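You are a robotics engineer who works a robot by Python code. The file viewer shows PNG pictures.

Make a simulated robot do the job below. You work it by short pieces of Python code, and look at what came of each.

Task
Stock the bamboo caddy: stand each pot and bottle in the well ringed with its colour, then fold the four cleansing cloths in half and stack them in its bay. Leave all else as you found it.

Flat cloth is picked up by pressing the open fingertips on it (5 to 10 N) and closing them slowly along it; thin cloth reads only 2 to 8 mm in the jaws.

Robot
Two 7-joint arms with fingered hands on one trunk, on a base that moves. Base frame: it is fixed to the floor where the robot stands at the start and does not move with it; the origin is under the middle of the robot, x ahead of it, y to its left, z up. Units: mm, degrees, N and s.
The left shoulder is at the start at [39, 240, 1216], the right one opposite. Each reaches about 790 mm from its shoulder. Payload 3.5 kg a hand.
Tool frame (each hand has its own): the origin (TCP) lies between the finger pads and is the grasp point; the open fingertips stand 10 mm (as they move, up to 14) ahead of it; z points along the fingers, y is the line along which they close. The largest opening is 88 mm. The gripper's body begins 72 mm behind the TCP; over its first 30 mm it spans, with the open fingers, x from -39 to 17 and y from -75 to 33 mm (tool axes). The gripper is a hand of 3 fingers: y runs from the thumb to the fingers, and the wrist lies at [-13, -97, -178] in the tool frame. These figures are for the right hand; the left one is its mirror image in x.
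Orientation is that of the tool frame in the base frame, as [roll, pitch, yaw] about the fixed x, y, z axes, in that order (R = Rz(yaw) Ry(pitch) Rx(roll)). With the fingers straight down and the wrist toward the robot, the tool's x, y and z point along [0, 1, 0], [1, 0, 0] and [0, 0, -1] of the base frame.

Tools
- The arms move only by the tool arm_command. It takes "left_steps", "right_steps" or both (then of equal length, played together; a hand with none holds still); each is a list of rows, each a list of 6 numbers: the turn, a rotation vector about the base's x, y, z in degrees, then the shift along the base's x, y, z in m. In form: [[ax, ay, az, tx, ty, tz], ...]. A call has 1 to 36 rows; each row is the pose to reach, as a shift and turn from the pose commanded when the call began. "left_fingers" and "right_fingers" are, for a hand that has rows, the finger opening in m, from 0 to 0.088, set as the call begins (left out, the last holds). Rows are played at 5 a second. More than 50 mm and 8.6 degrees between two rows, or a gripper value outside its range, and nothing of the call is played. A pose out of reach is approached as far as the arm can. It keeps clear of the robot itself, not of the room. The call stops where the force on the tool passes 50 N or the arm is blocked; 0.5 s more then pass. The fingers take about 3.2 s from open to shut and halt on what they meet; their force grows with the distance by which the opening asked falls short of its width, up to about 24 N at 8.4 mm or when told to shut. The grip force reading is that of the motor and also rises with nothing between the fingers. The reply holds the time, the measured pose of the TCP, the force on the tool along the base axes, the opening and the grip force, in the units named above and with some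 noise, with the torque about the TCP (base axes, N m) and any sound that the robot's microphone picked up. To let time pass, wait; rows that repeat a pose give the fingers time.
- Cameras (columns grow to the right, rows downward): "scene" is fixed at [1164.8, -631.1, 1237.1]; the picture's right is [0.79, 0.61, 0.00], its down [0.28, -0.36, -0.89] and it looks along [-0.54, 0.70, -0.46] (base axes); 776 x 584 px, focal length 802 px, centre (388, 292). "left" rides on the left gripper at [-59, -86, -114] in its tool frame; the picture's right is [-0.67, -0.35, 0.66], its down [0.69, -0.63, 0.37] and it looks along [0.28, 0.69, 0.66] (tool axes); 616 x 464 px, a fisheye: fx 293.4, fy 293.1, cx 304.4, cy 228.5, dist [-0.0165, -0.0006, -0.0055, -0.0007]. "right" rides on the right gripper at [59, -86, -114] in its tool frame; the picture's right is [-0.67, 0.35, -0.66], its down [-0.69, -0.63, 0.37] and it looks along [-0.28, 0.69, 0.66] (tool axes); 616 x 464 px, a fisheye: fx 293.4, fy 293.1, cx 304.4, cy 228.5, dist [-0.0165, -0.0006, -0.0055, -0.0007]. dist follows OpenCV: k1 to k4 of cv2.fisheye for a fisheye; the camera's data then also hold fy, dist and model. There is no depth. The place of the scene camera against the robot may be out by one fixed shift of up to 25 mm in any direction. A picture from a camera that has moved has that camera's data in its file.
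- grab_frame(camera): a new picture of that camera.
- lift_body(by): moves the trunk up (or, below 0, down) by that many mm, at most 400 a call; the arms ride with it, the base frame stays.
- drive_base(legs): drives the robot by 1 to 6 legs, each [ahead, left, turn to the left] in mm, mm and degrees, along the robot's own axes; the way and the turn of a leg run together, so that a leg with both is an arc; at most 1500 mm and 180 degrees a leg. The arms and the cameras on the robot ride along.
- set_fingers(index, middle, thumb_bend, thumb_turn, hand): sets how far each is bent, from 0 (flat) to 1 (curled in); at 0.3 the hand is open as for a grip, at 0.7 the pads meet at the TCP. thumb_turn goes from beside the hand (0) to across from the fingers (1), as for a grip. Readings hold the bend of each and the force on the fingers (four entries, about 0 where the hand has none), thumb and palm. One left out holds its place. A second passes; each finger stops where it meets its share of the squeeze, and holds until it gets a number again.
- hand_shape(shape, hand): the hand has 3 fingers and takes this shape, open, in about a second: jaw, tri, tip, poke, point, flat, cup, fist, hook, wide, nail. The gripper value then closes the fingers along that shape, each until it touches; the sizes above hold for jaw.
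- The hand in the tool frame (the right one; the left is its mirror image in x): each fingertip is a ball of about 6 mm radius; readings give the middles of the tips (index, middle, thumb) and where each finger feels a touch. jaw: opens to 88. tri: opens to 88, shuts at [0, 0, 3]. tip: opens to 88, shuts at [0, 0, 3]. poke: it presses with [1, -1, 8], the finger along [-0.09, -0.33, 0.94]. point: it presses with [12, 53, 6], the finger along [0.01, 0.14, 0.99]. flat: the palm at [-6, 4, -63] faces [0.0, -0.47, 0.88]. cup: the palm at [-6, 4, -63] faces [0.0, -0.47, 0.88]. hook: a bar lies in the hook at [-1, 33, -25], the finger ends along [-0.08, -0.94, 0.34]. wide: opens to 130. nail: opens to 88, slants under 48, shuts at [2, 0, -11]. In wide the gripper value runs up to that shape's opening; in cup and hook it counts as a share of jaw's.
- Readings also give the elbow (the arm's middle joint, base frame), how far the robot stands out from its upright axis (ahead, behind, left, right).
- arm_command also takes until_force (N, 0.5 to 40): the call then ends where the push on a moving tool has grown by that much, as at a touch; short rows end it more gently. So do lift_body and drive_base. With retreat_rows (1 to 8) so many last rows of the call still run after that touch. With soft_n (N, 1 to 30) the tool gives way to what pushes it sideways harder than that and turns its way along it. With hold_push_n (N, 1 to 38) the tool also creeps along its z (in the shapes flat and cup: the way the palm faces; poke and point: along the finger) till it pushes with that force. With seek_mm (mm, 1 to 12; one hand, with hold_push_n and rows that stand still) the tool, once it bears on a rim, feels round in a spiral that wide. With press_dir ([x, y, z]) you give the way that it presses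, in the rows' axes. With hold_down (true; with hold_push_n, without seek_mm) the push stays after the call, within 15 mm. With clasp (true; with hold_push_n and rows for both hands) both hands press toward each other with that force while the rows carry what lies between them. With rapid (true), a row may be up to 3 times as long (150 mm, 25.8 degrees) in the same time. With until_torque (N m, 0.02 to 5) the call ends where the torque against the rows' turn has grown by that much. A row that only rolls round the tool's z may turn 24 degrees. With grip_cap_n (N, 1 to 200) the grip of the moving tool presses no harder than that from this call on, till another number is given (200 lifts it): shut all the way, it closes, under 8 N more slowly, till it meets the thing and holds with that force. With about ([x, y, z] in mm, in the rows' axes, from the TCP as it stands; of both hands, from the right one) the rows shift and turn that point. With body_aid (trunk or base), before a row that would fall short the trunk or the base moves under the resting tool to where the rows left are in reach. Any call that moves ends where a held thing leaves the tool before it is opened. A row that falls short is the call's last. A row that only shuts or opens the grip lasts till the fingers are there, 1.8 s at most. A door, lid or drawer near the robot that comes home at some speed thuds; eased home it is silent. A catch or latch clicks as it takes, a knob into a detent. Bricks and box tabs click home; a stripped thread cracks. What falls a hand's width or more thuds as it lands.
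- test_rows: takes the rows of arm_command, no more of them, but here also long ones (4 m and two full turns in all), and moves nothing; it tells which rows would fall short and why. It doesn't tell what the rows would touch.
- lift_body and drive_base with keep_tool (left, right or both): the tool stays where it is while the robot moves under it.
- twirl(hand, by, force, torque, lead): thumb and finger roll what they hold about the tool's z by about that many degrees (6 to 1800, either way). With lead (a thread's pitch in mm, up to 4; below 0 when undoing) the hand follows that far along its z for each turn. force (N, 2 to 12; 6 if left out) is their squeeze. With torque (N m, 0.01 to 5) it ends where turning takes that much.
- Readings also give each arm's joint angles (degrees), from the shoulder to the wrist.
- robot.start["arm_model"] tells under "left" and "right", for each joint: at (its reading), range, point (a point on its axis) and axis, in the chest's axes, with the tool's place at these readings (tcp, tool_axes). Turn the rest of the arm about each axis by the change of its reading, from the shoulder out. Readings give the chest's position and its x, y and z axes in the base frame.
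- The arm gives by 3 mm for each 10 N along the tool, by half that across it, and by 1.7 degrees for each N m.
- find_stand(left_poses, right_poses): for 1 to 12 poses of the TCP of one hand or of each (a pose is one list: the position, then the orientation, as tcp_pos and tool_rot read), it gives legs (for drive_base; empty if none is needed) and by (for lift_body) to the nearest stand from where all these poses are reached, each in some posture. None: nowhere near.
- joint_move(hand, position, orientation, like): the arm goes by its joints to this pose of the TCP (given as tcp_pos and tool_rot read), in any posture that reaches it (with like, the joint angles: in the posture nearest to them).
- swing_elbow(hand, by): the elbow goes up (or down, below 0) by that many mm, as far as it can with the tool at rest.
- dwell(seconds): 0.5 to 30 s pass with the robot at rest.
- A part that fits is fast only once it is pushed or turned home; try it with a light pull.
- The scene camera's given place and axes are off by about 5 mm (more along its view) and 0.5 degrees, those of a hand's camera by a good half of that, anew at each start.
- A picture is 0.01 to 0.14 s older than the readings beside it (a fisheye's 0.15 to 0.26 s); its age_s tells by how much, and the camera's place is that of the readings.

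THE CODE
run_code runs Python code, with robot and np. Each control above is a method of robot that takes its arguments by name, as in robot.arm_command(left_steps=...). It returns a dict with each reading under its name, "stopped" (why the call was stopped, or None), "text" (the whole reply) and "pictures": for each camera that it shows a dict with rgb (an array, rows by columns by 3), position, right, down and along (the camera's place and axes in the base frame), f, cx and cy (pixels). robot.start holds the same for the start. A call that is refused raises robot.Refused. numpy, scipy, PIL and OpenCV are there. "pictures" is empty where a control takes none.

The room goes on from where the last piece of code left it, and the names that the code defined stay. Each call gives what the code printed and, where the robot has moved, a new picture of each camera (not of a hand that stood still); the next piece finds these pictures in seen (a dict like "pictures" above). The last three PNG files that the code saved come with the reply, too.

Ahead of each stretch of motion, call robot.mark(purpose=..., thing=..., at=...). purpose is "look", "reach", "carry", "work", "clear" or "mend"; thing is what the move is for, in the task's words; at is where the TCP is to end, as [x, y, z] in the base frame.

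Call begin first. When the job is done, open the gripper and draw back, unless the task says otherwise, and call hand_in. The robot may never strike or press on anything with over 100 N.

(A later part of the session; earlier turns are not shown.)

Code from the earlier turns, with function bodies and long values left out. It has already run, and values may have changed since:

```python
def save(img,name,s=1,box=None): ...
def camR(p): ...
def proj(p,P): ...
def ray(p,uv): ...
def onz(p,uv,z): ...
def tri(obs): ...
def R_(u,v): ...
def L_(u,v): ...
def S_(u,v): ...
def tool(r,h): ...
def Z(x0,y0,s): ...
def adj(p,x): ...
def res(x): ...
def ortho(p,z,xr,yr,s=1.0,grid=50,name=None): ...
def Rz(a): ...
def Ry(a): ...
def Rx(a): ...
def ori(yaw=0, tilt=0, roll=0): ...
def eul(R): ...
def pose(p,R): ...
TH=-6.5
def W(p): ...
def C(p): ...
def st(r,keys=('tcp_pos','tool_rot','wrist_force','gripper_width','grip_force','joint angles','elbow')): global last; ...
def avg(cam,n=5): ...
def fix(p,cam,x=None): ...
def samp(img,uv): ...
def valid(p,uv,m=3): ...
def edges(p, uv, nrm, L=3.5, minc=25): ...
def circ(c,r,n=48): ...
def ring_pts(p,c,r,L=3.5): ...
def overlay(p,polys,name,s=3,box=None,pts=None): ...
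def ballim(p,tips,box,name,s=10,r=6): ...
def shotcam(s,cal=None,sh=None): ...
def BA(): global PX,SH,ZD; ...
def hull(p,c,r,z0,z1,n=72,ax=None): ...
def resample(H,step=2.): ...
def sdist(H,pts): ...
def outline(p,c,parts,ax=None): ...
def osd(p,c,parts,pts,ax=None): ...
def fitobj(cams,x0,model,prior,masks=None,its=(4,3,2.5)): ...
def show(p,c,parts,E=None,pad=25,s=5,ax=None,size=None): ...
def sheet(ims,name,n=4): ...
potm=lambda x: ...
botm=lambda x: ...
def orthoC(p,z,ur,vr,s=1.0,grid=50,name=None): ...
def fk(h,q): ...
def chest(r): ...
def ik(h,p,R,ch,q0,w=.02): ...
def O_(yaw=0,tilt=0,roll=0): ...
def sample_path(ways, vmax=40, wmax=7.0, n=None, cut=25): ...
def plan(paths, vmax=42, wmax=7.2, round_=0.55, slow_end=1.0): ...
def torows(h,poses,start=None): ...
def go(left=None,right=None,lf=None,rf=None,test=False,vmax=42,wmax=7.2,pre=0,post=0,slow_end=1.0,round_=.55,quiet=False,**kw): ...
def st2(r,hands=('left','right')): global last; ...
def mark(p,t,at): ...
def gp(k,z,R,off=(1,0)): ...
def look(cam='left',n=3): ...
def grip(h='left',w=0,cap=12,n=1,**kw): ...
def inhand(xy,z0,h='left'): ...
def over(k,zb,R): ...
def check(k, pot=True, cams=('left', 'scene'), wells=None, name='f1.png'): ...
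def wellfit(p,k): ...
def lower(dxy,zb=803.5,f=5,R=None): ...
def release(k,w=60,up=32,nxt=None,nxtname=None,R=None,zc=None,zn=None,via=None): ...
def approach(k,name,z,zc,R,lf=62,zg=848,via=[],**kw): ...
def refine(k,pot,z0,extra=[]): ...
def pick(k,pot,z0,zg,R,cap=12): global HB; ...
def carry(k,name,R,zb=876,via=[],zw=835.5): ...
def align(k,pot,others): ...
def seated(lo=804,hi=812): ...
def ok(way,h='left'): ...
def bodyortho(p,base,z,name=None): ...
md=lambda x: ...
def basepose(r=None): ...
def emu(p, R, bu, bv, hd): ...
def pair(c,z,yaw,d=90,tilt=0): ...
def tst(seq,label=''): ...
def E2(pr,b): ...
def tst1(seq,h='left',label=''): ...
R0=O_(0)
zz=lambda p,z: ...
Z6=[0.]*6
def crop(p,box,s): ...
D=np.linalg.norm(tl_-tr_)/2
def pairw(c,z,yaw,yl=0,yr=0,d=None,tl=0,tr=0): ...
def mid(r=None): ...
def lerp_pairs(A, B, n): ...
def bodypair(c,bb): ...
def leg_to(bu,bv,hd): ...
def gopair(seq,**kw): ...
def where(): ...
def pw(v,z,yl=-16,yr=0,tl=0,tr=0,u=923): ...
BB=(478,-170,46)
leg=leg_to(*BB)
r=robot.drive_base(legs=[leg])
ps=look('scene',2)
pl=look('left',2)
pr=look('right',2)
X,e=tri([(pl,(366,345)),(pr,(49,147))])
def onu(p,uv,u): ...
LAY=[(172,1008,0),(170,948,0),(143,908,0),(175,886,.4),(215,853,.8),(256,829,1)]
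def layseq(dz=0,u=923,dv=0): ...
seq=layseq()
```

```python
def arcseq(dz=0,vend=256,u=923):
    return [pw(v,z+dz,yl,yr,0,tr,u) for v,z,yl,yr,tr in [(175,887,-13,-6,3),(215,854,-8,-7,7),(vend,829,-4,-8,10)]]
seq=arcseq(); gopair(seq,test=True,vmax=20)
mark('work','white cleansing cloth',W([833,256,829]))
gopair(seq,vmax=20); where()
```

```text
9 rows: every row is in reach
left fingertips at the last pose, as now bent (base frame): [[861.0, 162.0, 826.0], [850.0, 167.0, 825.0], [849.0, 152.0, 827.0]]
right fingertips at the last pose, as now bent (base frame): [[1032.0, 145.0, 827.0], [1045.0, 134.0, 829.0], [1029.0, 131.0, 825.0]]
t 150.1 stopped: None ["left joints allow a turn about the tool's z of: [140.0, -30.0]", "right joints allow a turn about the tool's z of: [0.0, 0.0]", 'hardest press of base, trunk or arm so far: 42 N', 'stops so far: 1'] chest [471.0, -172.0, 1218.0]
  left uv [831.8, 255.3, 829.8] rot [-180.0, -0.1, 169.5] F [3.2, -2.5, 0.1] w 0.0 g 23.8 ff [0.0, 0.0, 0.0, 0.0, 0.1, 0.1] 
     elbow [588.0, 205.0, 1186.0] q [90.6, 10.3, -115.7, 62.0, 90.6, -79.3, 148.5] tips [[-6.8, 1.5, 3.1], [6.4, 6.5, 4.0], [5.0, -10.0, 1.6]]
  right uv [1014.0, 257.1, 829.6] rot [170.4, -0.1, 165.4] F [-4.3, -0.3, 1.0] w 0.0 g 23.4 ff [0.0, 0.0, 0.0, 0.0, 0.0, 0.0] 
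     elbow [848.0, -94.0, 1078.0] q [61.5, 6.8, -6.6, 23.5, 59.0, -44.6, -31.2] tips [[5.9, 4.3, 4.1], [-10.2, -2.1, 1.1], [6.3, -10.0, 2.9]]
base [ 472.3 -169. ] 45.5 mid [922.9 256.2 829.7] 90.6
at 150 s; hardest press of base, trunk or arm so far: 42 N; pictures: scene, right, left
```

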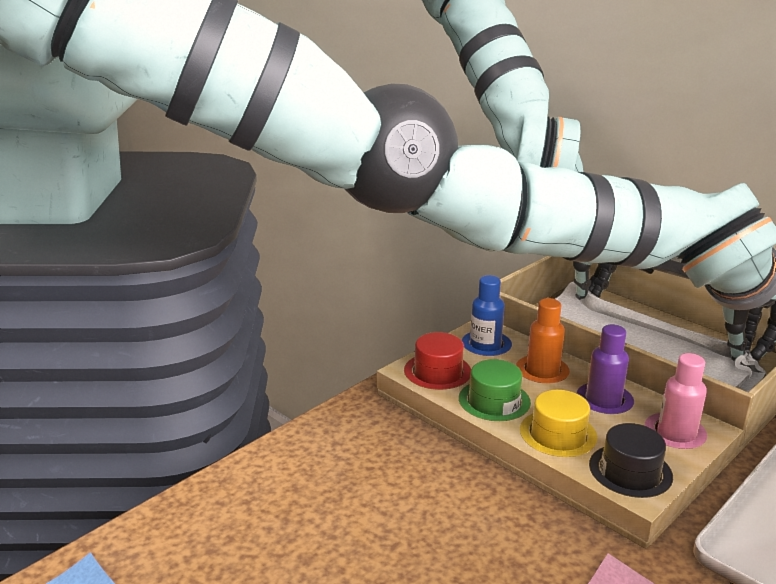

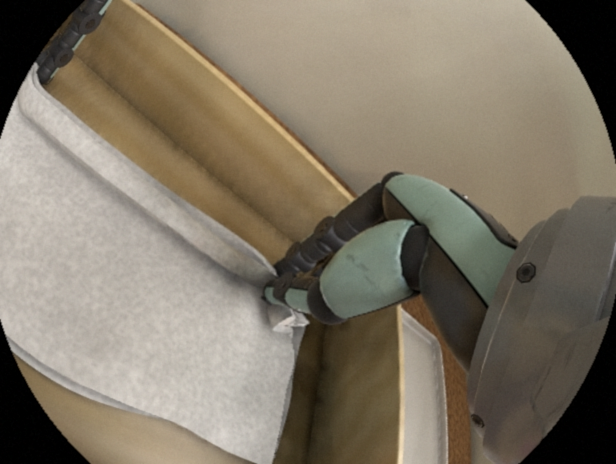

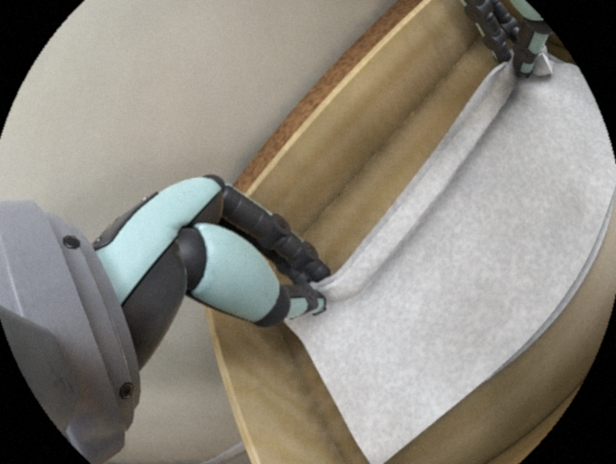

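```python
tl_,Rl_=tool(last,'left'); tr_,Rr_=tool(last,'right')
mark('clear','white cleansing cloth',tl_+[0,0,110])
r=robot.arm_command(left_steps=[Z6],right_steps=[Z6],left_fingers=.028,right_fingers=.028); st2(r)
wl=[(tl_+[0,0,40],Rl_),(W([838,215,945]),O_(70))]; wr=[(tr_+[0,0,40],Rr_),(W([1008,215,945]),O_(72))]
go(left=wl,right=wr,test=True)
go(left=wl,right=wr,vmax=35)
ps=look('scene',2); pl=look('left',2); pr=look('right',2)
save(np.hstack([orthoC(p,817,(760,1090),(100,330),2.5) for p in (pl,pr,ps)]),'h3.png')
```

```text
t 152.6 stopped: None ["left joints allow a turn about the tool's z of: [140.0, -30.0]", "right joints allow a turn about the tool's z of: [0.0, 0.0]", 'hardest press of base, trunk or arm so far: 42 N', 'stops so far: 1'] chest [472.0, -171.0, 1217.0]
  left uv [831.7, 254.9, 829.9] rot [-180.0, -0.2, 169.5] F [0.3, -0.4, -0.6] w 29.7 g 0.0 ff [0.0, 0.0, 0.1, 0.0, 0.1, 0.0] 
     elbow [588.0, 205.0, 1186.0] q [90.7, 10.3, -115.7, 62.3, 90.8, -79.5, 148.7] tips [[-5.2, 20.2, 3.3], [9.0, 19.4, 4.2], [0.0, -20.2, 1.3]]
  right uv [1014.2, 257.7, 829.7] rot [170.5, -0.1, 165.3] F [-0.5, 0.3, -0.5] w 29.4 g 0.1 ff [0.0, 0.0, 0.0, 0.0, 0.0, 0.1] 
     elbow [848.0, -95.0, 1076.0] q [61.2, 6.8, -6.8, 24.2, 58.6, -44.9, -30.5] tips [[5.2, 20.1, 2.9], [-8.8, 20.1, 3.0], [-0.3, -21.4, 3.2]]
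5 rows: every row is in reach
left fingertips at the last pose, as now bent (base frame): [[870.0, 136.0, 941.0], [858.0, 142.0, 940.0], [847.0, 101.0, 942.0]]
right fingertips at the last pose, as now bent (base frame): [[1029.0, 118.0, 943.0], [1042.0, 112.0, 943.0], [1017.0, 78.0, 942.0]]
t 154.2 stopped: None ["left joints allow a turn about the tool's z of: [70.0, -50.0]", "right joints allow a turn about the tool's z of: [40.0, -50.0]", 'hardest press of base, trunk or arm so far: 42 N', 'stops so far: 1'] chest [472.0, -171.0, 1217.0]
  left uv [837.6, 216.0, 944.1] rot [180.0, 0.0, 153.5] F [-0.8, -0.7, -2.4] w 28.2 g 0.0 ff [0.0, 0.0, 0.1, 0.1, 0.0, 0.0] 
     elbow [570.0, 228.0, 1280.0] q [104.9, 21.2, -109.9, 85.8, 91.0, -81.9, 143.9] tips [[-4.9, 20.6, 4.3], [9.0, 19.4, 4.2], [0.0, -20.2, 1.3]]
  right uv [1007.8, 213.6, 944.9] rot [179.6, 0.1, 155.7] F [-0.4, 1.0, 0.1] w 28.5 g 0.0 ff [0.0, 0.0, 0.0, 0.0, 0.0, 0.1] 
     elbow [868.0, -138.0, 1050.0] q [54.0, 14.0, -11.8, 66.1, 53.5, -86.6, 20.5] tips [[5.2, 20.1, 2.9], [-8.8, 20.1, 3.0], [-0.3, -21.4, 3.2]]
at 154 s; hardest press of base, trunk or arm so far: 42 N; pictures: scene, right, left, h3.png
```

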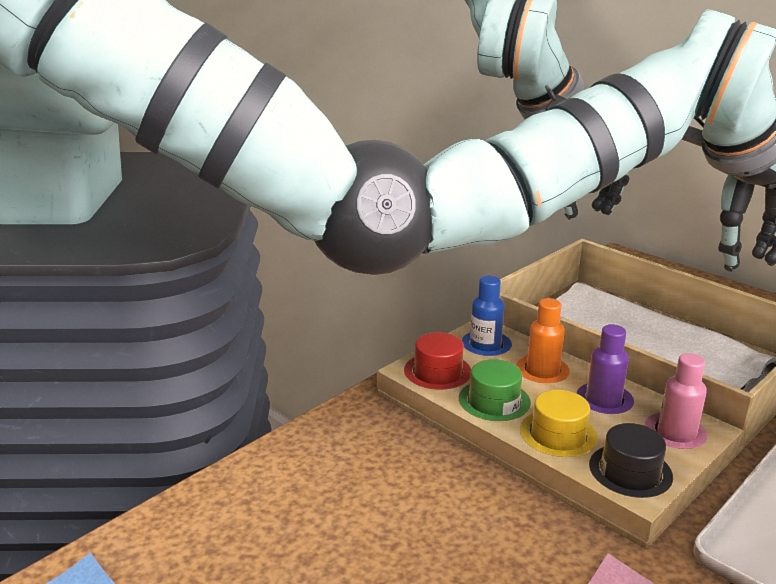

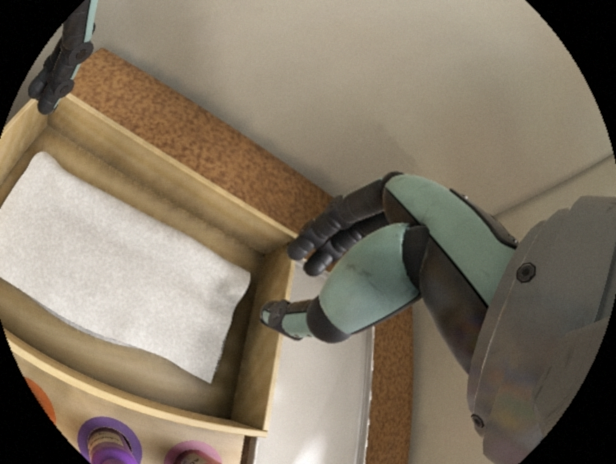

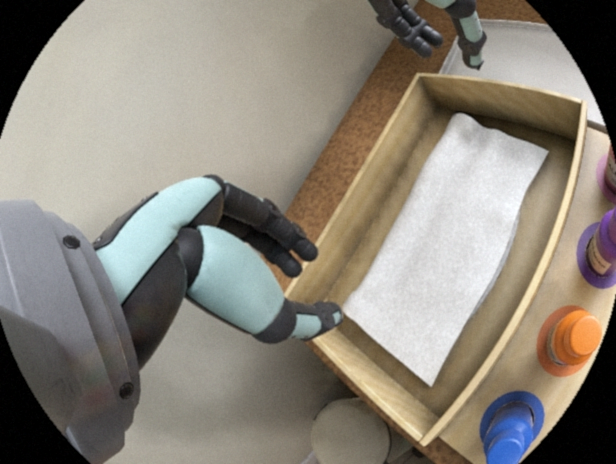

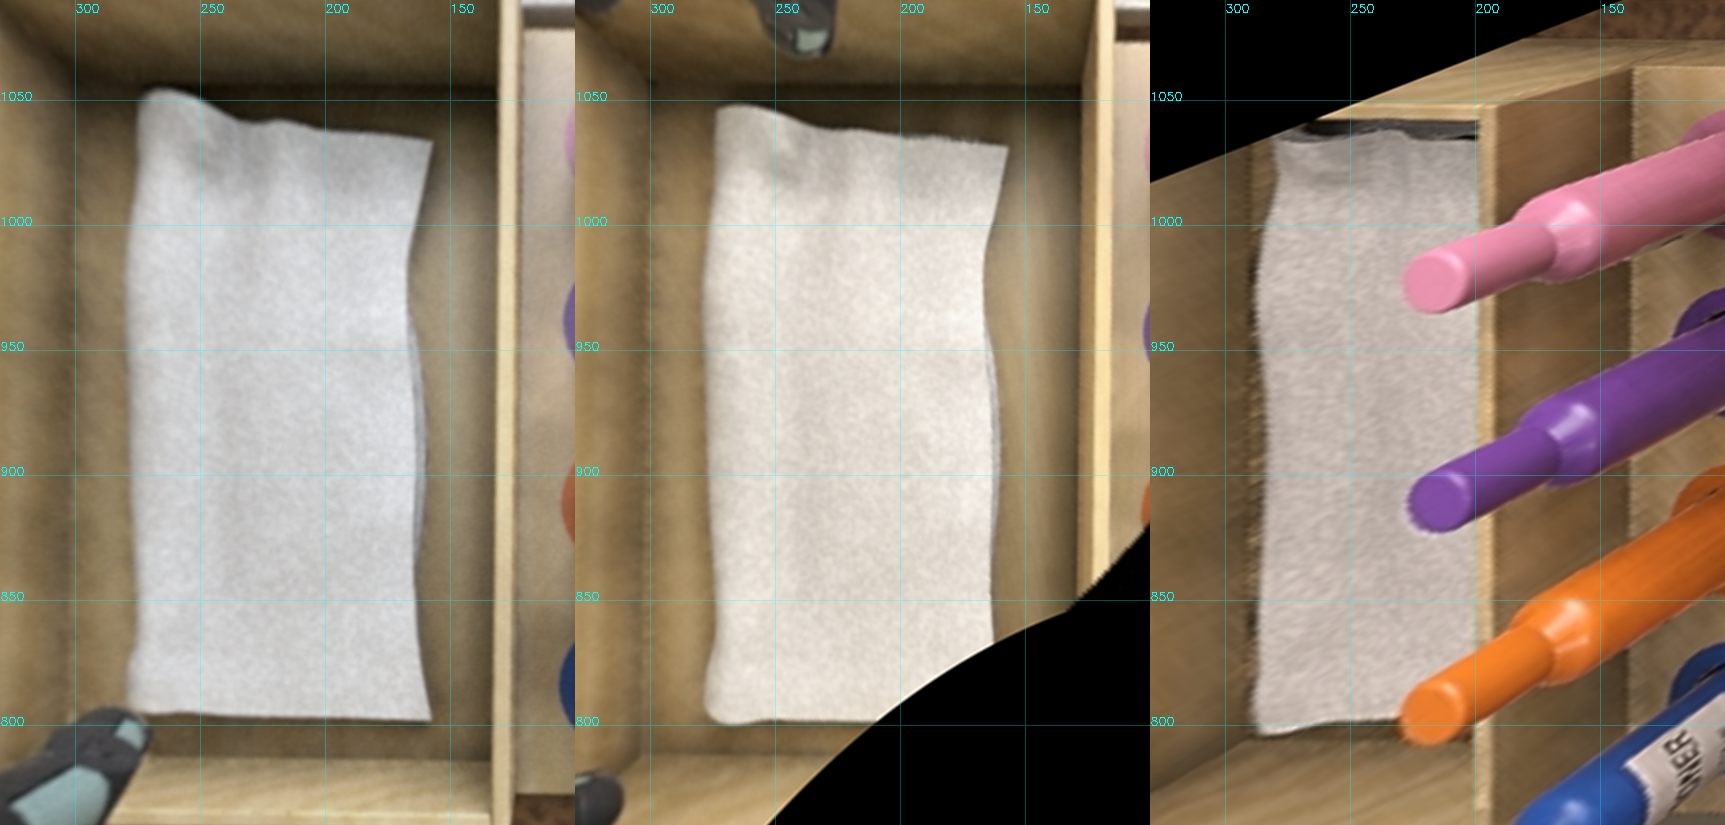

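```python
def clearance(leg):
    # trunk box and base box along an arc leg, against handle, counter edge and bin pedal
    b,h=basepose(); out=[]
    for s in np.linspace(0,1,21):
        th=leg[2]*s; d=Rz(h+th/2)@np.array([leg[0]*s,leg[1]*s,0])*np.sinc(np.radians(th)/2/np.pi); c=C(b+d); M=Rz(h+th-TH)
        def box(a,w): 
            t=np.linspace(-1,1,41); return np.concatenate([np.c_[a*t,w+0*t,0*t],np.c_[a*t,-w+0*t,0*t],np.c_[a+0*t,w*t,0*t],np.c_[-a+0*t,w*t,0*t]])@M.T+c
        def dist(P,lo,hi): return np.linalg.norm(np.maximum(0,np.maximum(np.array(lo)-P[:,:2],P[:,:2]-np.array(hi))),axis=1).min()
        T=box(167,155); B_=box(230,205)
        out.append((dist(T,(733,-2000),(800,500)),dist(B_,(375,153),(478,400))))
    return np.round(np.min(out,0))
def drive(bu,bv,hd):
    leg=leg_to(bu,bv,hd); cl=clearance(leg); print('leg',leg,'clear (handle line, pedal)',cl); assert cl[0]>=12 and cl[1]>=12
    r=robot.drive_base(legs=[leg]); st2(r); where(); assert r['stopped'] is None
Lp=W([1169,-97,0]); Rp=W([1166,-277,0])
mark('reach','pink cleansing cloth',zz(Lp,812))
drive(525,-187,0)
wl=[(zz(Lp,880),R0),(zz(Lp,822),R0)]; wr=[(zz(Rp,880),R0),(zz(Rp,822),R0)]
go(left=wl+[(zz(Lp,810),R0)],right=wr+[(zz(Rp,810),R0)],test=True);
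```

```text
leg [42.8, -38.1, -45.5] clear (handle line, pedal) [18. 17.]
t 156.8 stopped: None ['hardest press of base, trunk or arm so far: 42 N', 'stops so far: 1'] chest [524.0, -186.0, 1217.0]
  left uv [1056.2, -187.1, 944.5] rot [180.0, 0.0, 106.8] F [-1.2, -0.9, -1.4] w 28.2 g 0.1 ff [0.0, 0.0, 0.0, 0.2, 0.1, 0.0] 
     elbow [882.0, 15.0, 1280.0] q [105.0, 21.1, -109.9, 85.7, 91.2, -82.0, 143.9] tips [[-4.9, 20.6, 4.3], [9.0, 19.4, 4.2], [0.0, -20.2, 1.3]]
  right uv [1170.9, -312.4, 944.9] rot [179.6, 0.1, 109.0] F [1.6, 1.6, 0.1] w 28.5 g 0.0 ff [0.0, 0.0, 0.0, 0.1, 0.0, 0.0] 
     elbow [820.0, -452.0, 1051.0] q [54.0, 14.0, -11.8, 66.0, 53.6, -86.6, 20.4] tips [[5.2, 20.1, 2.9], [-8.8, 20.1, 3.0], [-0.3, -21.4, 3.2]]
base [ 529.2 -184.7] -0.9 mid [1113.5 -249.8  944.7] 42.5
7 rows: every row is in reach
left fingertips at the last pose, as now bent (base frame): [[1170.0, -236.0, 806.0], [1172.0, -222.0, 806.0], [1130.0, -227.0, 808.0]]
right fingertips at the last pose, as now bent (base frame): [[1147.0, -405.0, 807.0], [1145.0, -419.0, 807.0], [1106.0, -406.0, 807.0]]
at 157 s; hardest press of base, trunk or arm so far: 42 N; pictures: scene, right, left
```

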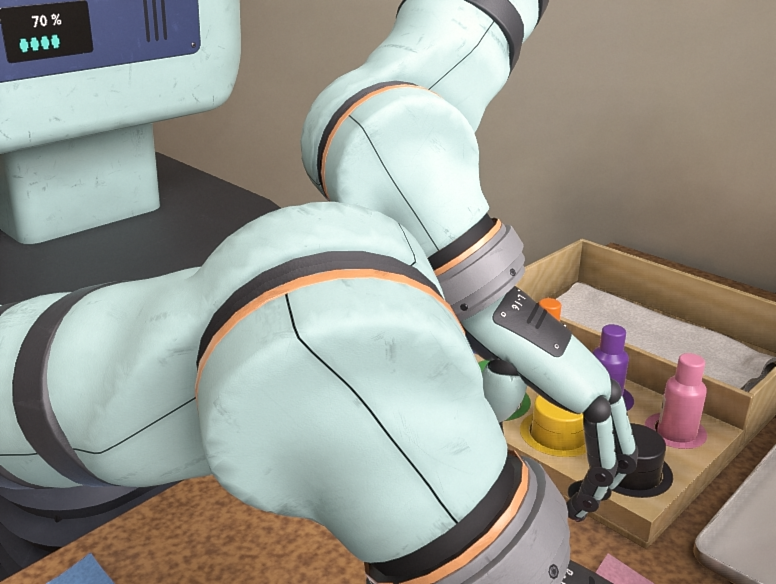

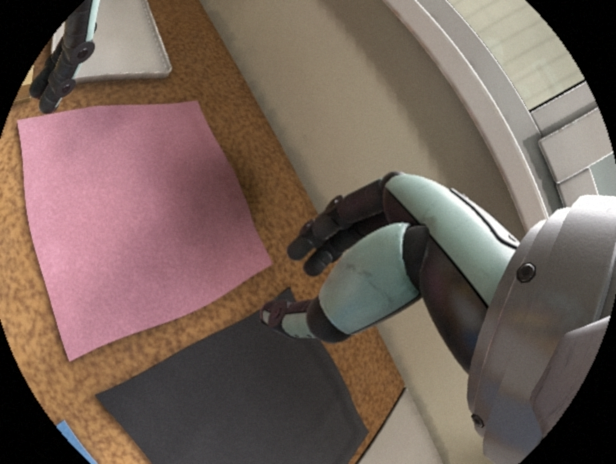

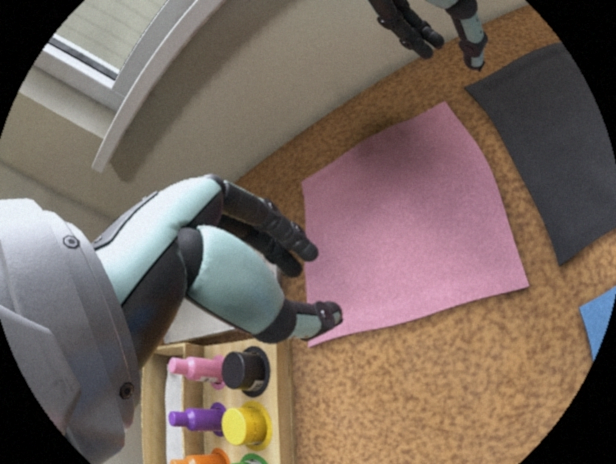

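```python
pl=look('left',2); pr=look('right',2)
save(np.hstack([orthoC(p,805,(1020,1320),(-600,-40),1.7) for p in (pl,pr)]),'h3.png')
for a,b in [((20,120),(308,347)),((70,360),(528,287)),((198,101),(302,183)),((272,264),(445,101))]:
    print(np.round(C(onz(pr,a,805)[0])),np.round(C(onz(pl,b,805)[0])))
mark('reach','pink cleansing cloth',zz(Lp,812))
go(left=[(zz(Lp,865),R0),(zz(Lp,820),R0)],right=[(zz(Rp,865),R0),(zz(Rp,820),R0)],lf=42,rf=42,slow_end=1.5,post=1,vmax=35)
```

```text
[1053.  -65.  805.] [1049.  -66.  805.]
[1048. -298.  805.] [1046. -298.  805.]
[1287.  -70.  805.] [1281.  -72.  805.]
[1282. -302.  805.] [1283. -304.  805.]
t 159.8 stopped: None ["left joints allow a turn about the tool's z of: [10.0, -40.0]", "right joints allow a turn about the tool's z of: [40.0, -50.0]", 'hardest press of base, trunk or arm so far: 42 N', 'stops so far: 1'] chest [524.0, -186.0, 1217.0]
  left uv [1170.0, -96.7, 819.3] rot [179.9, 0.0, 83.7] F [-1.8, -0.6, 0.3] w 41.1 g 0.0 ff [0.0, 0.1, 0.1, 0.0, 0.0, 0.0] 
     elbow [877.0, 60.0, 1158.0] q [81.7, 22.3, -108.4, 51.8, 69.9, -41.0, 88.6] tips [[-5.3, 27.8, 3.9], [9.0, 27.0, 3.3], [-0.1, -28.3, 3.3]]
  right uv [1165.5, -278.5, 820.1] rot [179.9, 0.2, 83.6] F [0.0, 1.1, 1.1] w 40.8 g 0.1 ff [0.0, 0.0, 0.0, 0.0, 0.1, 0.0] 
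     elbow [807.0, -415.0, 1031.0] q [52.0, 7.5, -27.5, 50.3, 27.1, -66.8, 53.0] tips [[5.5, 26.4, 2.4], [-8.5, 27.5, 3.1], [0.6, -28.1, 2.4]]
at 160 s; hardest press of base, trunk or arm so far: 42 N; pictures: scene, right, left, h3.png
```

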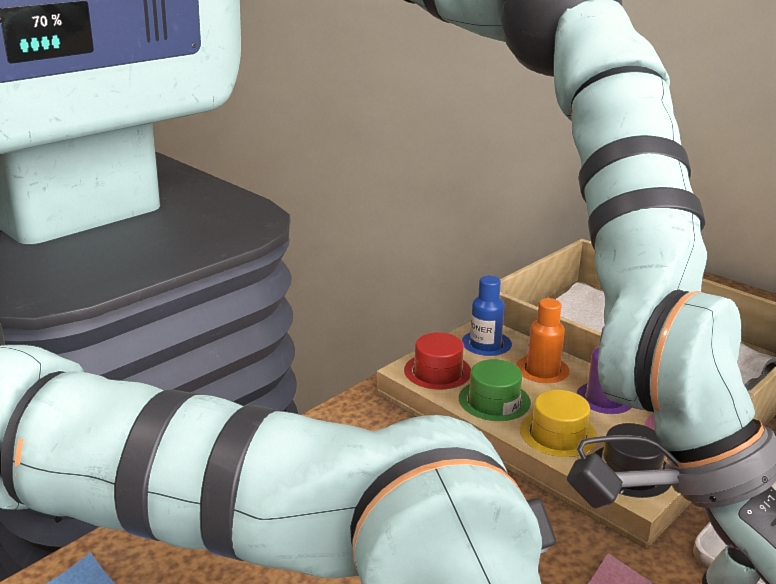

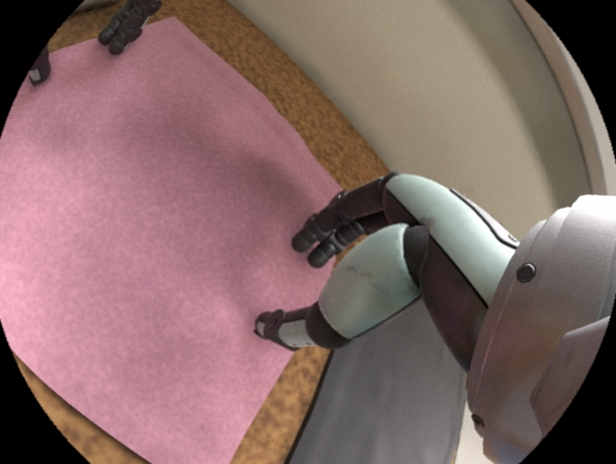

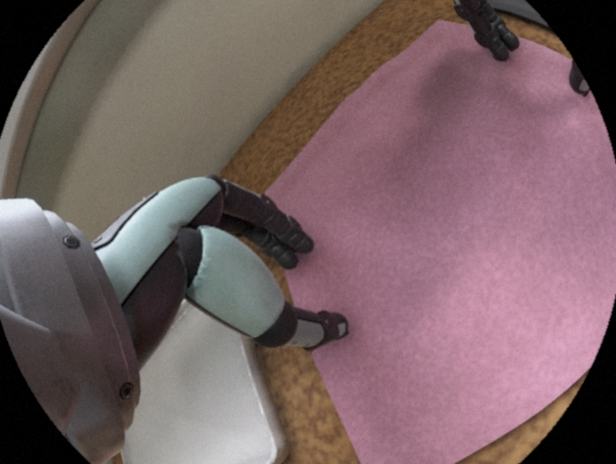

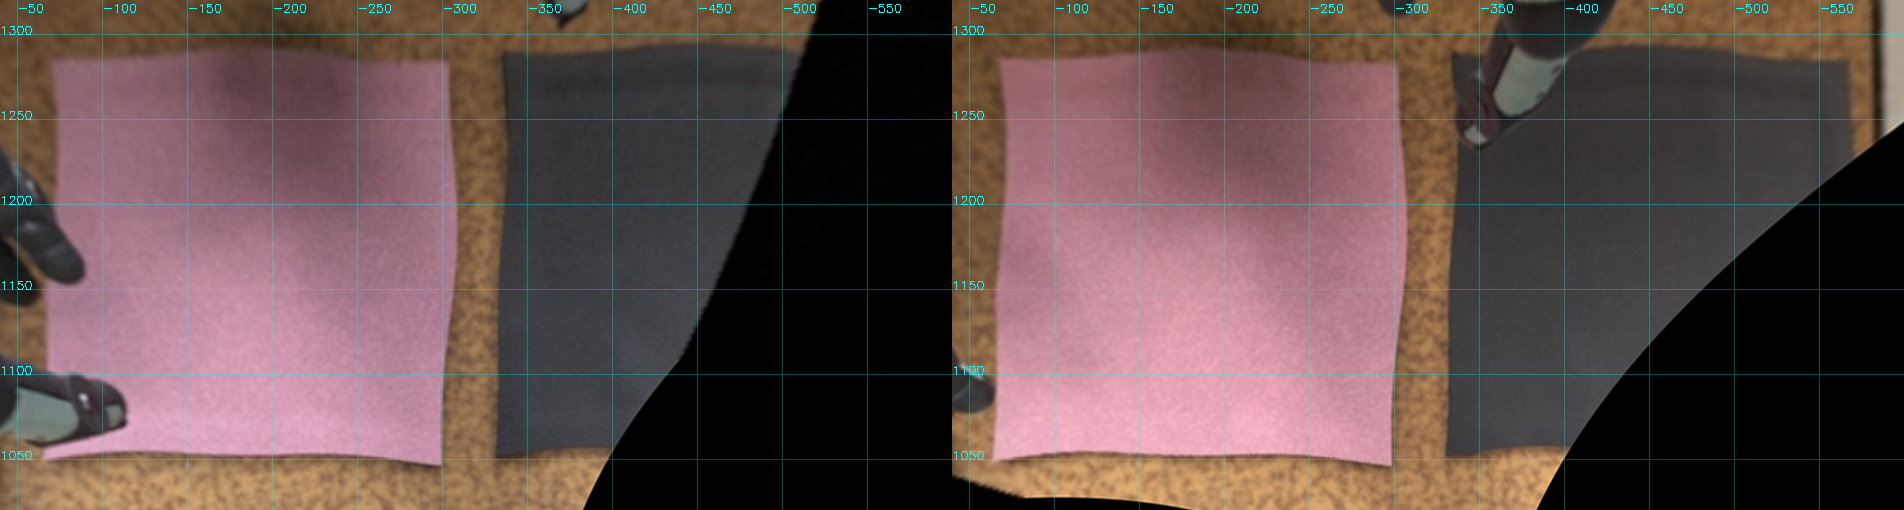

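```python
def pinch(name):
    t,_=tool(last,'left'); mark('work',name,zz(t,812))
    r=robot.arm_command(left_steps=[Z6]*5,right_steps=[Z6]*5,hold_push_n=7); st2(r)
    assert min(r['left_wrist_force'][2],r['right_wrist_force'][2])>3.5
    r=robot.arm_command(left_steps=[Z6]*3,right_steps=[Z6]*3,hold_push_n=7,left_fingers=0,right_fingers=0); st2(r)
    pl=look('left',2); pr=look('right',2); m,_=mid()
    save(np.hstack([orthoC(p,805,(m[0]-150,m[0]+150),(m[1]-150,m[1]+150),2) for p in (pl,pr)]),'h3.png')
pinch('pink cleansing cloth')
```

```text
t 161.2 stopped: None ["left joints allow a turn about the tool's z of: [10.0, -40.0]", "right joints allow a turn about the tool's z of: [30.0, -40.0]", 'hardest press of base, trunk or arm so far: 42 N', 'stops so far: 1'] chest [522.0, -186.0, 1217.0]
  left uv [1169.8, -96.6, 812.2] rot [179.7, -0.1, 83.7] F [-0.9, -0.3, 6.0] w 41.7 g 0.1 ff [0.1, 0.1, 0.0, 0.0, 0.0, 0.1] 
     elbow [875.0, 55.0, 1151.0] q [80.5, 21.1, -108.2, 49.5, 69.6, -40.2, 87.6] tips [[-5.3, 27.8, 3.9], [9.4, 27.6, 3.0], [-0.1, -28.3, 3.3]]
  right uv [1164.9, -277.8, 812.6] rot [179.7, 0.2, 83.6] F [0.7, 0.5, 4.6] w 41.4 g 0.0 ff [0.0, 0.1, 0.0, 0.0, 0.0, 0.1] 
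     elbow [808.0, -412.0, 1032.0] q [52.3, 7.1, -28.0, 47.9, 26.3, -64.3, 52.6] tips [[5.5, 26.4, 2.4], [-8.5, 27.5, 3.1], [0.6, -28.1, 2.4]]
t 164.4 stopped: None ["left joints allow a turn about the tool's z of: [10.0, -30.0]", "right joints allow a turn about the tool's z of: [30.0, -40.0]", 'hardest press of base, trunk or arm so far: 42 N', 'stops so far: 1'] chest [521.0, -186.0, 1217.0]
  left uv [1169.2, -97.3, 811.8] rot [179.8, 0.0, 83.7] F [-1.4, -0.8, 6.4] w 0.0 g 24.2 ff [0.0, 0.0, 0.0, 0.0, 0.0, 0.0] 
     elbow [875.0, 54.0, 1149.0] q [80.3, 20.8, -108.0, 48.8, 70.2, -40.0, 86.7] tips [[-4.6, -0.4, 3.9], [9.0, -0.8, 3.6], [0.0, -14.0, 2.3]]
  right uv [1165.1, -277.1, 813.5] rot [179.7, 0.0, 83.7] F [1.5, 2.3, 6.6] w 0.0 g 24.0 ff [0.0, 0.0, 0.0, 0.0, 0.0, 0.0] 
     elbow [809.0, -411.0, 1033.0] q [52.6, 7.0, -27.9, 47.4, 26.4, -64.0, 52.4] tips [[5.1, 3.0, 4.4], [-12.4, 3.2, 3.4], [-0.3, -10.7, 2.9]]
at 164 s; hardest press of base, trunk or arm so far: 42 N; pictures: scene, right, left, h3.png
```

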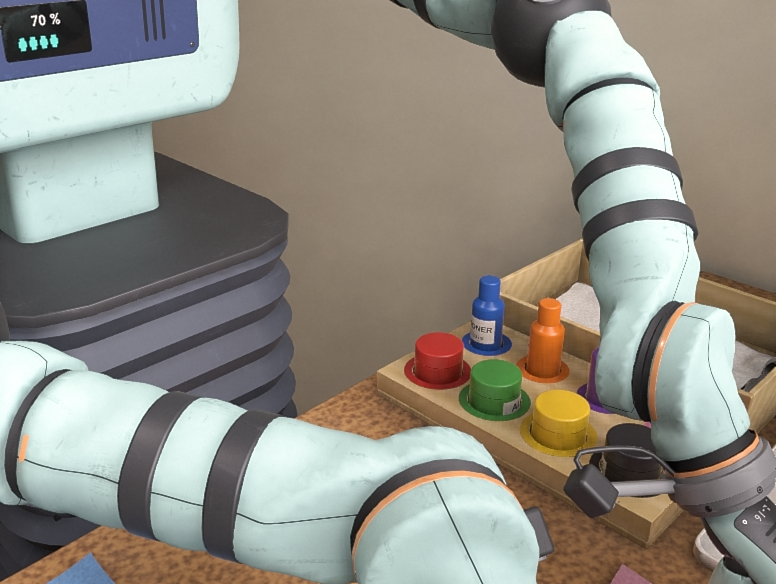

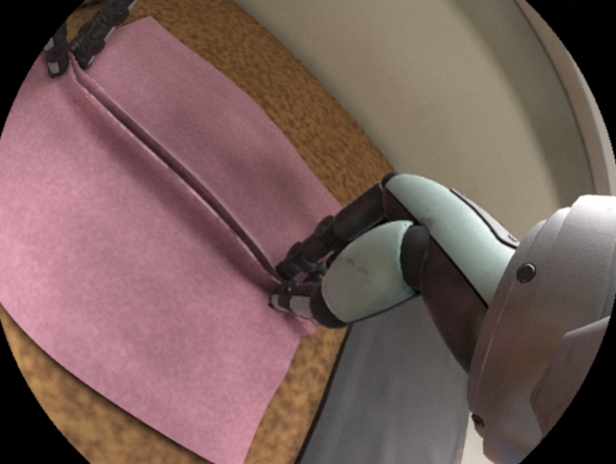

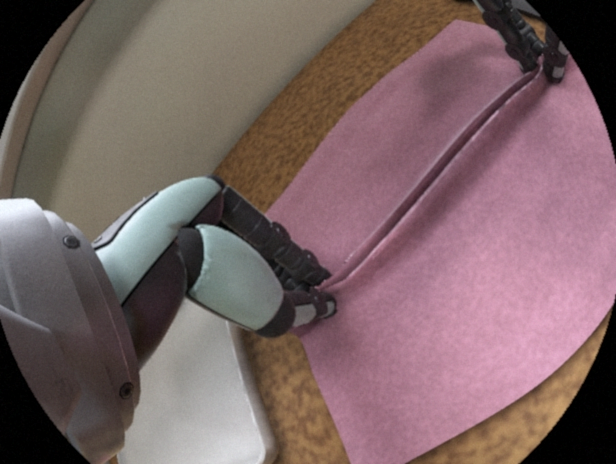

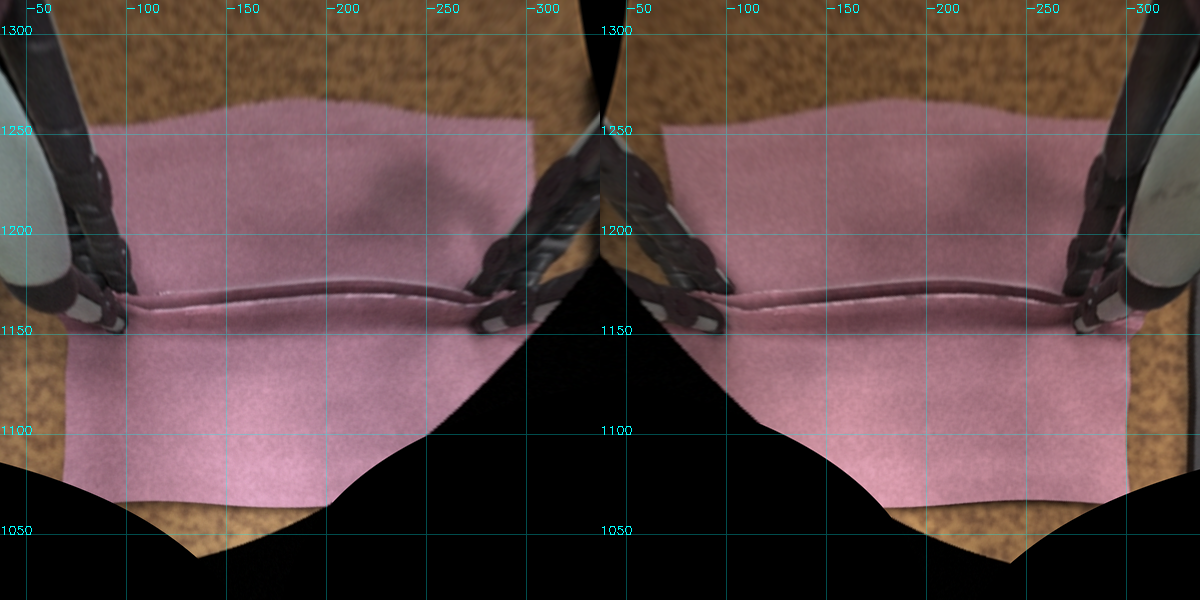

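```python
BB=(480,-176,46)
def liftturn(name,fwd=0):
    global D
    tl_,Rl_=tool(last,'left'); tr_,Rr_=tool(last,'right'); D=np.linalg.norm(tl_-tr_)/2-.3
    m,y=mid(); c,dy=bodypair((923,150),BB)
    A=(m[0]+fwd,m[1],925,y,0,0)
    seq=[pairw(m,870,y),pairw(A[:2],925,y)]+lerp_pairs(A,(*c,1015,90+dy,-16,-4),4)
    tst(seq,'test')
    mark('work',name,seq[-1][0][0])
    gopair(seq,vmax=27,wmax=6); where()
liftturn('pink cleansing cloth',-10)
```

```text
test every row is in reach
t 167.7 stopped: None ["left joints allow a turn about the tool's z of: [200.0, -40.0]", "right joints allow a turn about the tool's z of: [70.0, -60.0]", 'hardest press of base, trunk or arm so far: 42 N', 'stops so far: 1'] chest [524.0, -187.0, 1217.0]
  left uv [1008.4, -219.0, 1011.5] rot [-179.9, -0.3, 110.5] F [1.2, -2.3, -0.8] w 0.0 g 23.5 ff [0.0, 0.0, 0.1, 0.0, 0.0, 0.1] 
     elbow [863.0, -8.0, 1339.0] q [116.4, 19.9, -107.4, 92.9, 105.8, -90.1, 153.0] tips [[-5.0, -0.9, 1.4], [9.2, -1.6, 4.7], [2.9, -13.9, 2.0]]
  right uv [1131.4, -350.7, 1011.9] rot [-179.8, 0.0, 122.6] F [-1.7, 3.4, 0.9] w 0.0 g 24.1 ff [0.1, 0.1, 0.1, 0.0, 0.0, 0.0] 
     elbow [819.0, -521.0, 1075.0] q [54.3, 28.4, -16.3, 79.4, 80.3, -98.9, 19.5] tips [[6.1, 4.6, 4.2], [-11.2, 0.3, 2.8], [3.6, -9.9, 2.7]]
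base [ 529.2 -184.6] -0.8 mid [1069.9 -284.8 1011.7] 43.0
at 168 s; hardest press of base, trunk or arm so far: 42 N; pictures: scene, right, left
```

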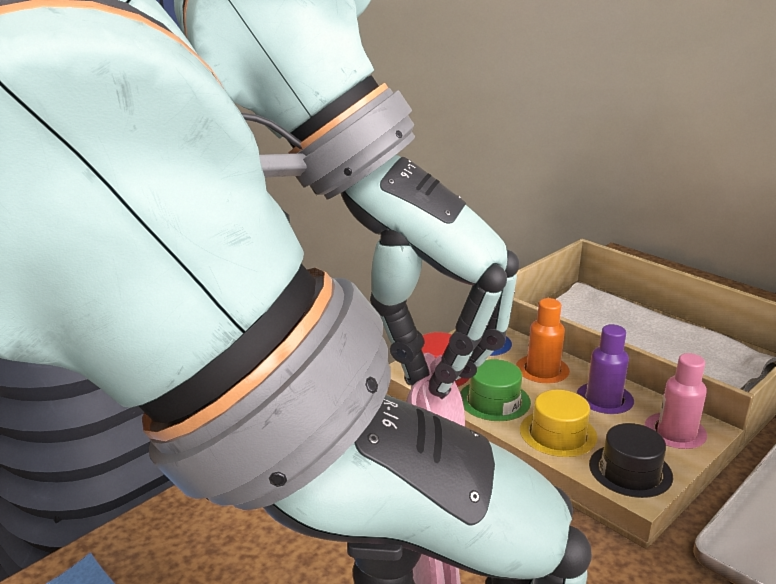

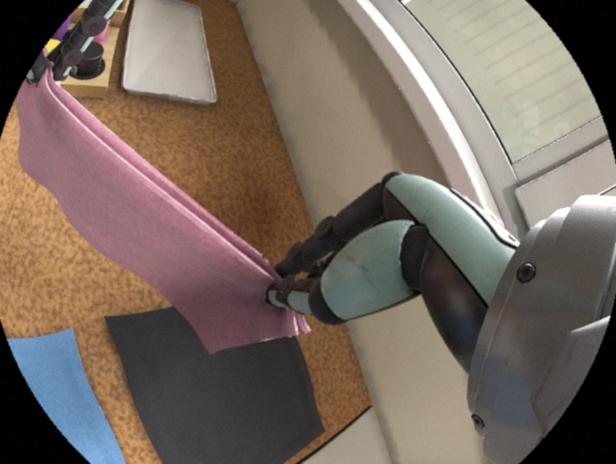

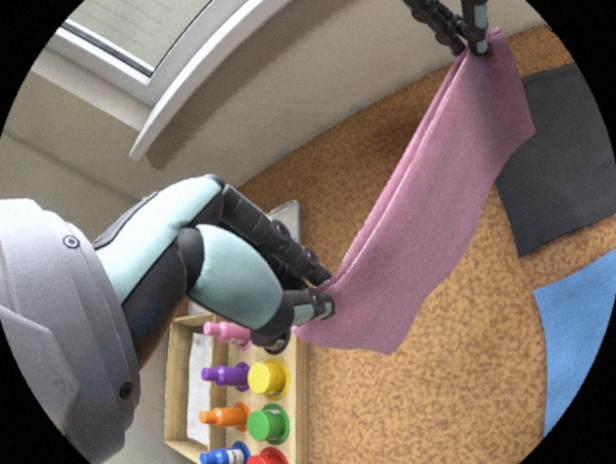

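```python
mark('carry','pink cleansing cloth',W([833,256,838]))
drive(*BB)
def downseq(dz,u=923): return [pw(168,1005,-16,-5,0,0,u),pw(170,950+dz/2,-16,-6,0,0,u),pw(145,908+dz,-16,-6,0,0,u)]
gopair(downseq(8)+arcseq(9),test=True,vmax=25);
ps=look('scene',2); save(crop(ps,(440,150,776,450),3),'h2.png')
```

```text
leg [-43.3, 27.6, 46.8] clear (handle line, pedal) [13. 26.]
t 171.2 stopped: None ['hardest press of base, trunk or arm so far: 42 N', 'stops so far: 1'] chest [477.0, -181.0, 1217.0]
  left uv [831.2, 151.1, 1011.6] rot [-179.9, -0.3, 157.5] F [3.7, -0.6, -1.0] w 0.0 g 23.6 ff [0.0, 0.1, 0.0, 0.1, 0.0, 0.0] 
     elbow [578.0, 189.0, 1338.0] q [116.4, 19.8, -107.4, 92.7, 105.9, -90.1, 153.0] tips [[-5.0, -0.9, 1.4], [10.1, 0.1, 3.8], [2.6, -13.8, 2.3]]
  right uv [1011.1, 151.0, 1011.7] rot [-179.9, -0.1, 169.8] F [-4.3, 1.5, -0.7] w 0.0 g 24.1 ff [0.0, 0.0, 0.0, 0.0, 0.0, 0.1] 
     elbow [922.0, -193.0, 1075.0] q [54.3, 28.5, -16.2, 79.3, 80.6, -98.9, 19.3] tips [[4.3, 4.5, 3.7], [-9.6, -0.1, 3.4], [5.0, -9.6, 2.8]]
base [ 479.  -179.9] 46.3 mid [ 921.2  151.1 1011.6] 90.0
12 rows: every row is in reach
left fingertips at the last pose, as now bent (base frame): [[861.0, 159.0, 836.0], [846.0, 163.0, 834.0], [850.0, 148.0, 836.0]]
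right fingertips at the last pose, as now bent (base frame): [[1030.0, 148.0, 835.0], [1044.0, 139.0, 835.0], [1027.0, 135.0, 834.0]]
at 173 s; hardest press of base, trunk or arm so far: 42 N; pictures: scene, right, left, h2.png
```

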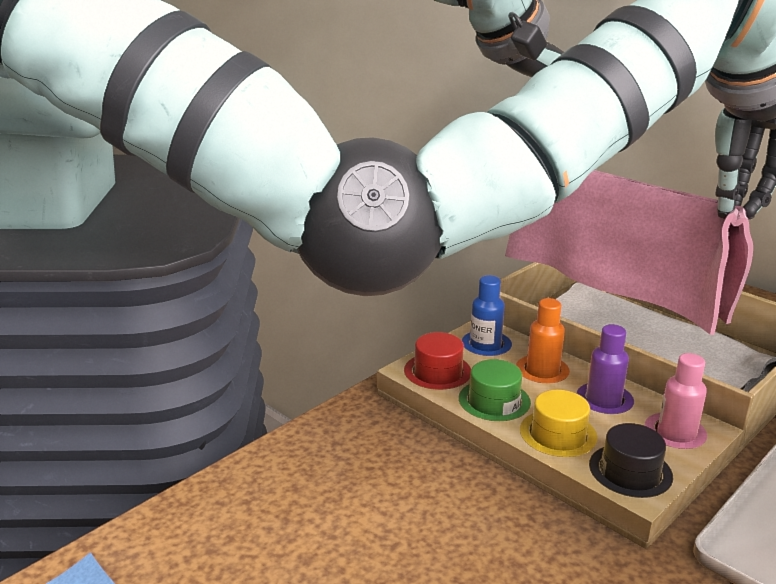

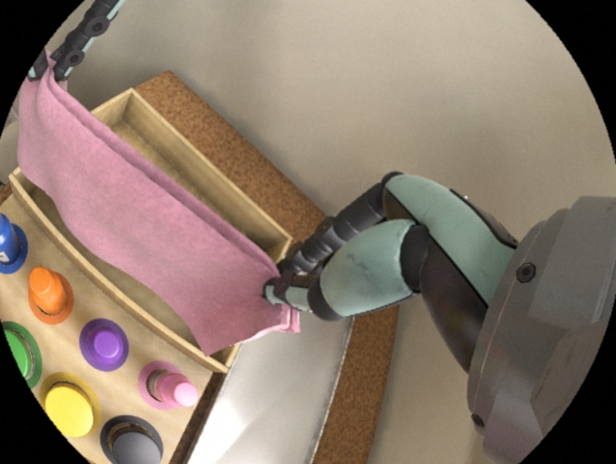

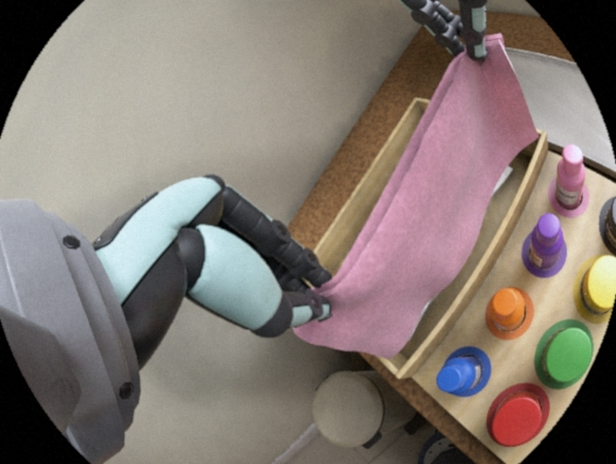

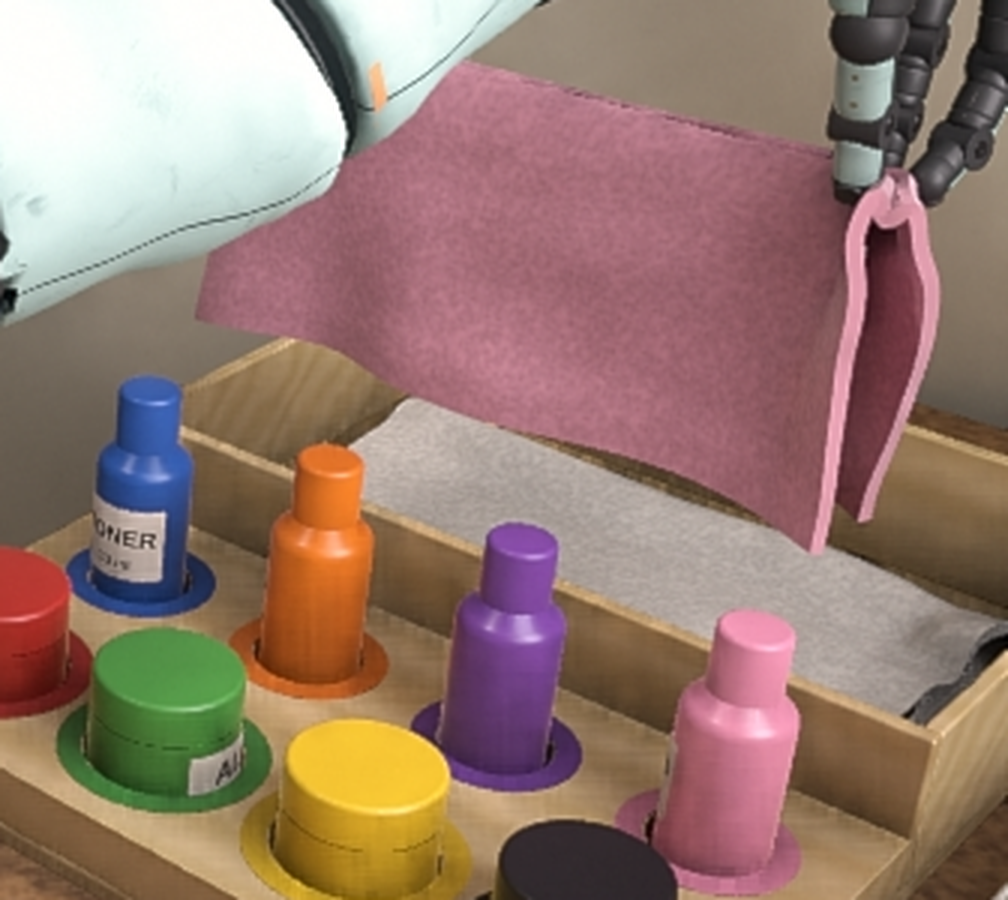

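```python
def downseq(dz,u=923,vt=152): return [pw(168,990,-16,-5,0,0,u),pw(168,950+dz/2,-16,-6,0,0,u),pw(vt,914+dz,-16,-6,0,0,u),pw(vt+2,904+dz,-16,-6,0,0,u)]
def arcseq(dz=0,vend=256,u=923):
    return [pw(v,z+dz,yl,yr,0,tr,u) for v,z,yl,yr,tr in [(180,884,-13,-6,3),(217,853,-8,-7,7),(vend,831,-4,-8,10)]]
mark('work','pink cleansing cloth',W([833,256,840]))
gopair(downseq(8)+arcseq(9),vmax=20,round_=.4); where()
pl=look('left',2); pr=look('right',2)
save(np.hstack([orthoC(p,825,(760,1090),(100,330),2.5) for p in (pl,pr)]),'h3.png')
```

```text
t 175.7 stopped: None ["left joints allow a turn about the tool's z of: [140.0, -30.0]", "right joints allow a turn about the tool's z of: [0.0, 0.0]", 'hardest press of base, trunk or arm so far: 42 N', 'stops so far: 1'] chest [476.0, -181.0, 1217.0]
  left uv [833.2, 255.6, 840.1] rot [-180.0, -0.1, 169.5] F [1.7, -1.6, -0.2] w 0.0 g 23.8 ff [0.1, 0.0, 0.0, 0.0, 0.1, 0.0] 
     elbow [587.0, 202.0, 1194.0] q [91.8, 12.1, -115.3, 63.7, 90.9, -79.3, 147.7] tips [[-5.5, -1.8, 2.3], [10.1, 0.1, 3.8], [4.8, -13.9, 1.3]]
  right uv [1012.5, 257.1, 839.5] rot [170.3, 0.0, 165.5] F [-3.4, 0.6, 2.6] w 0.0 g 23.6 ff [0.0, 0.0, 0.0, 0.0, 0.0, 0.0] 
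     elbow [856.0, -106.0, 1077.0] q [61.5, 9.1, -18.1, 27.1, 64.8, -44.0, -24.6] tips [[4.3, 4.5, 3.7], [-9.6, -0.1, 3.4], [5.0, -9.6, 2.8]]
base [ 479.  -179.9] 46.3 mid [922.9 256.3 839.8] 90.5
at 176 s; hardest press of base, trunk or arm so far: 42 N; pictures: scene, right, left, h3.png
```

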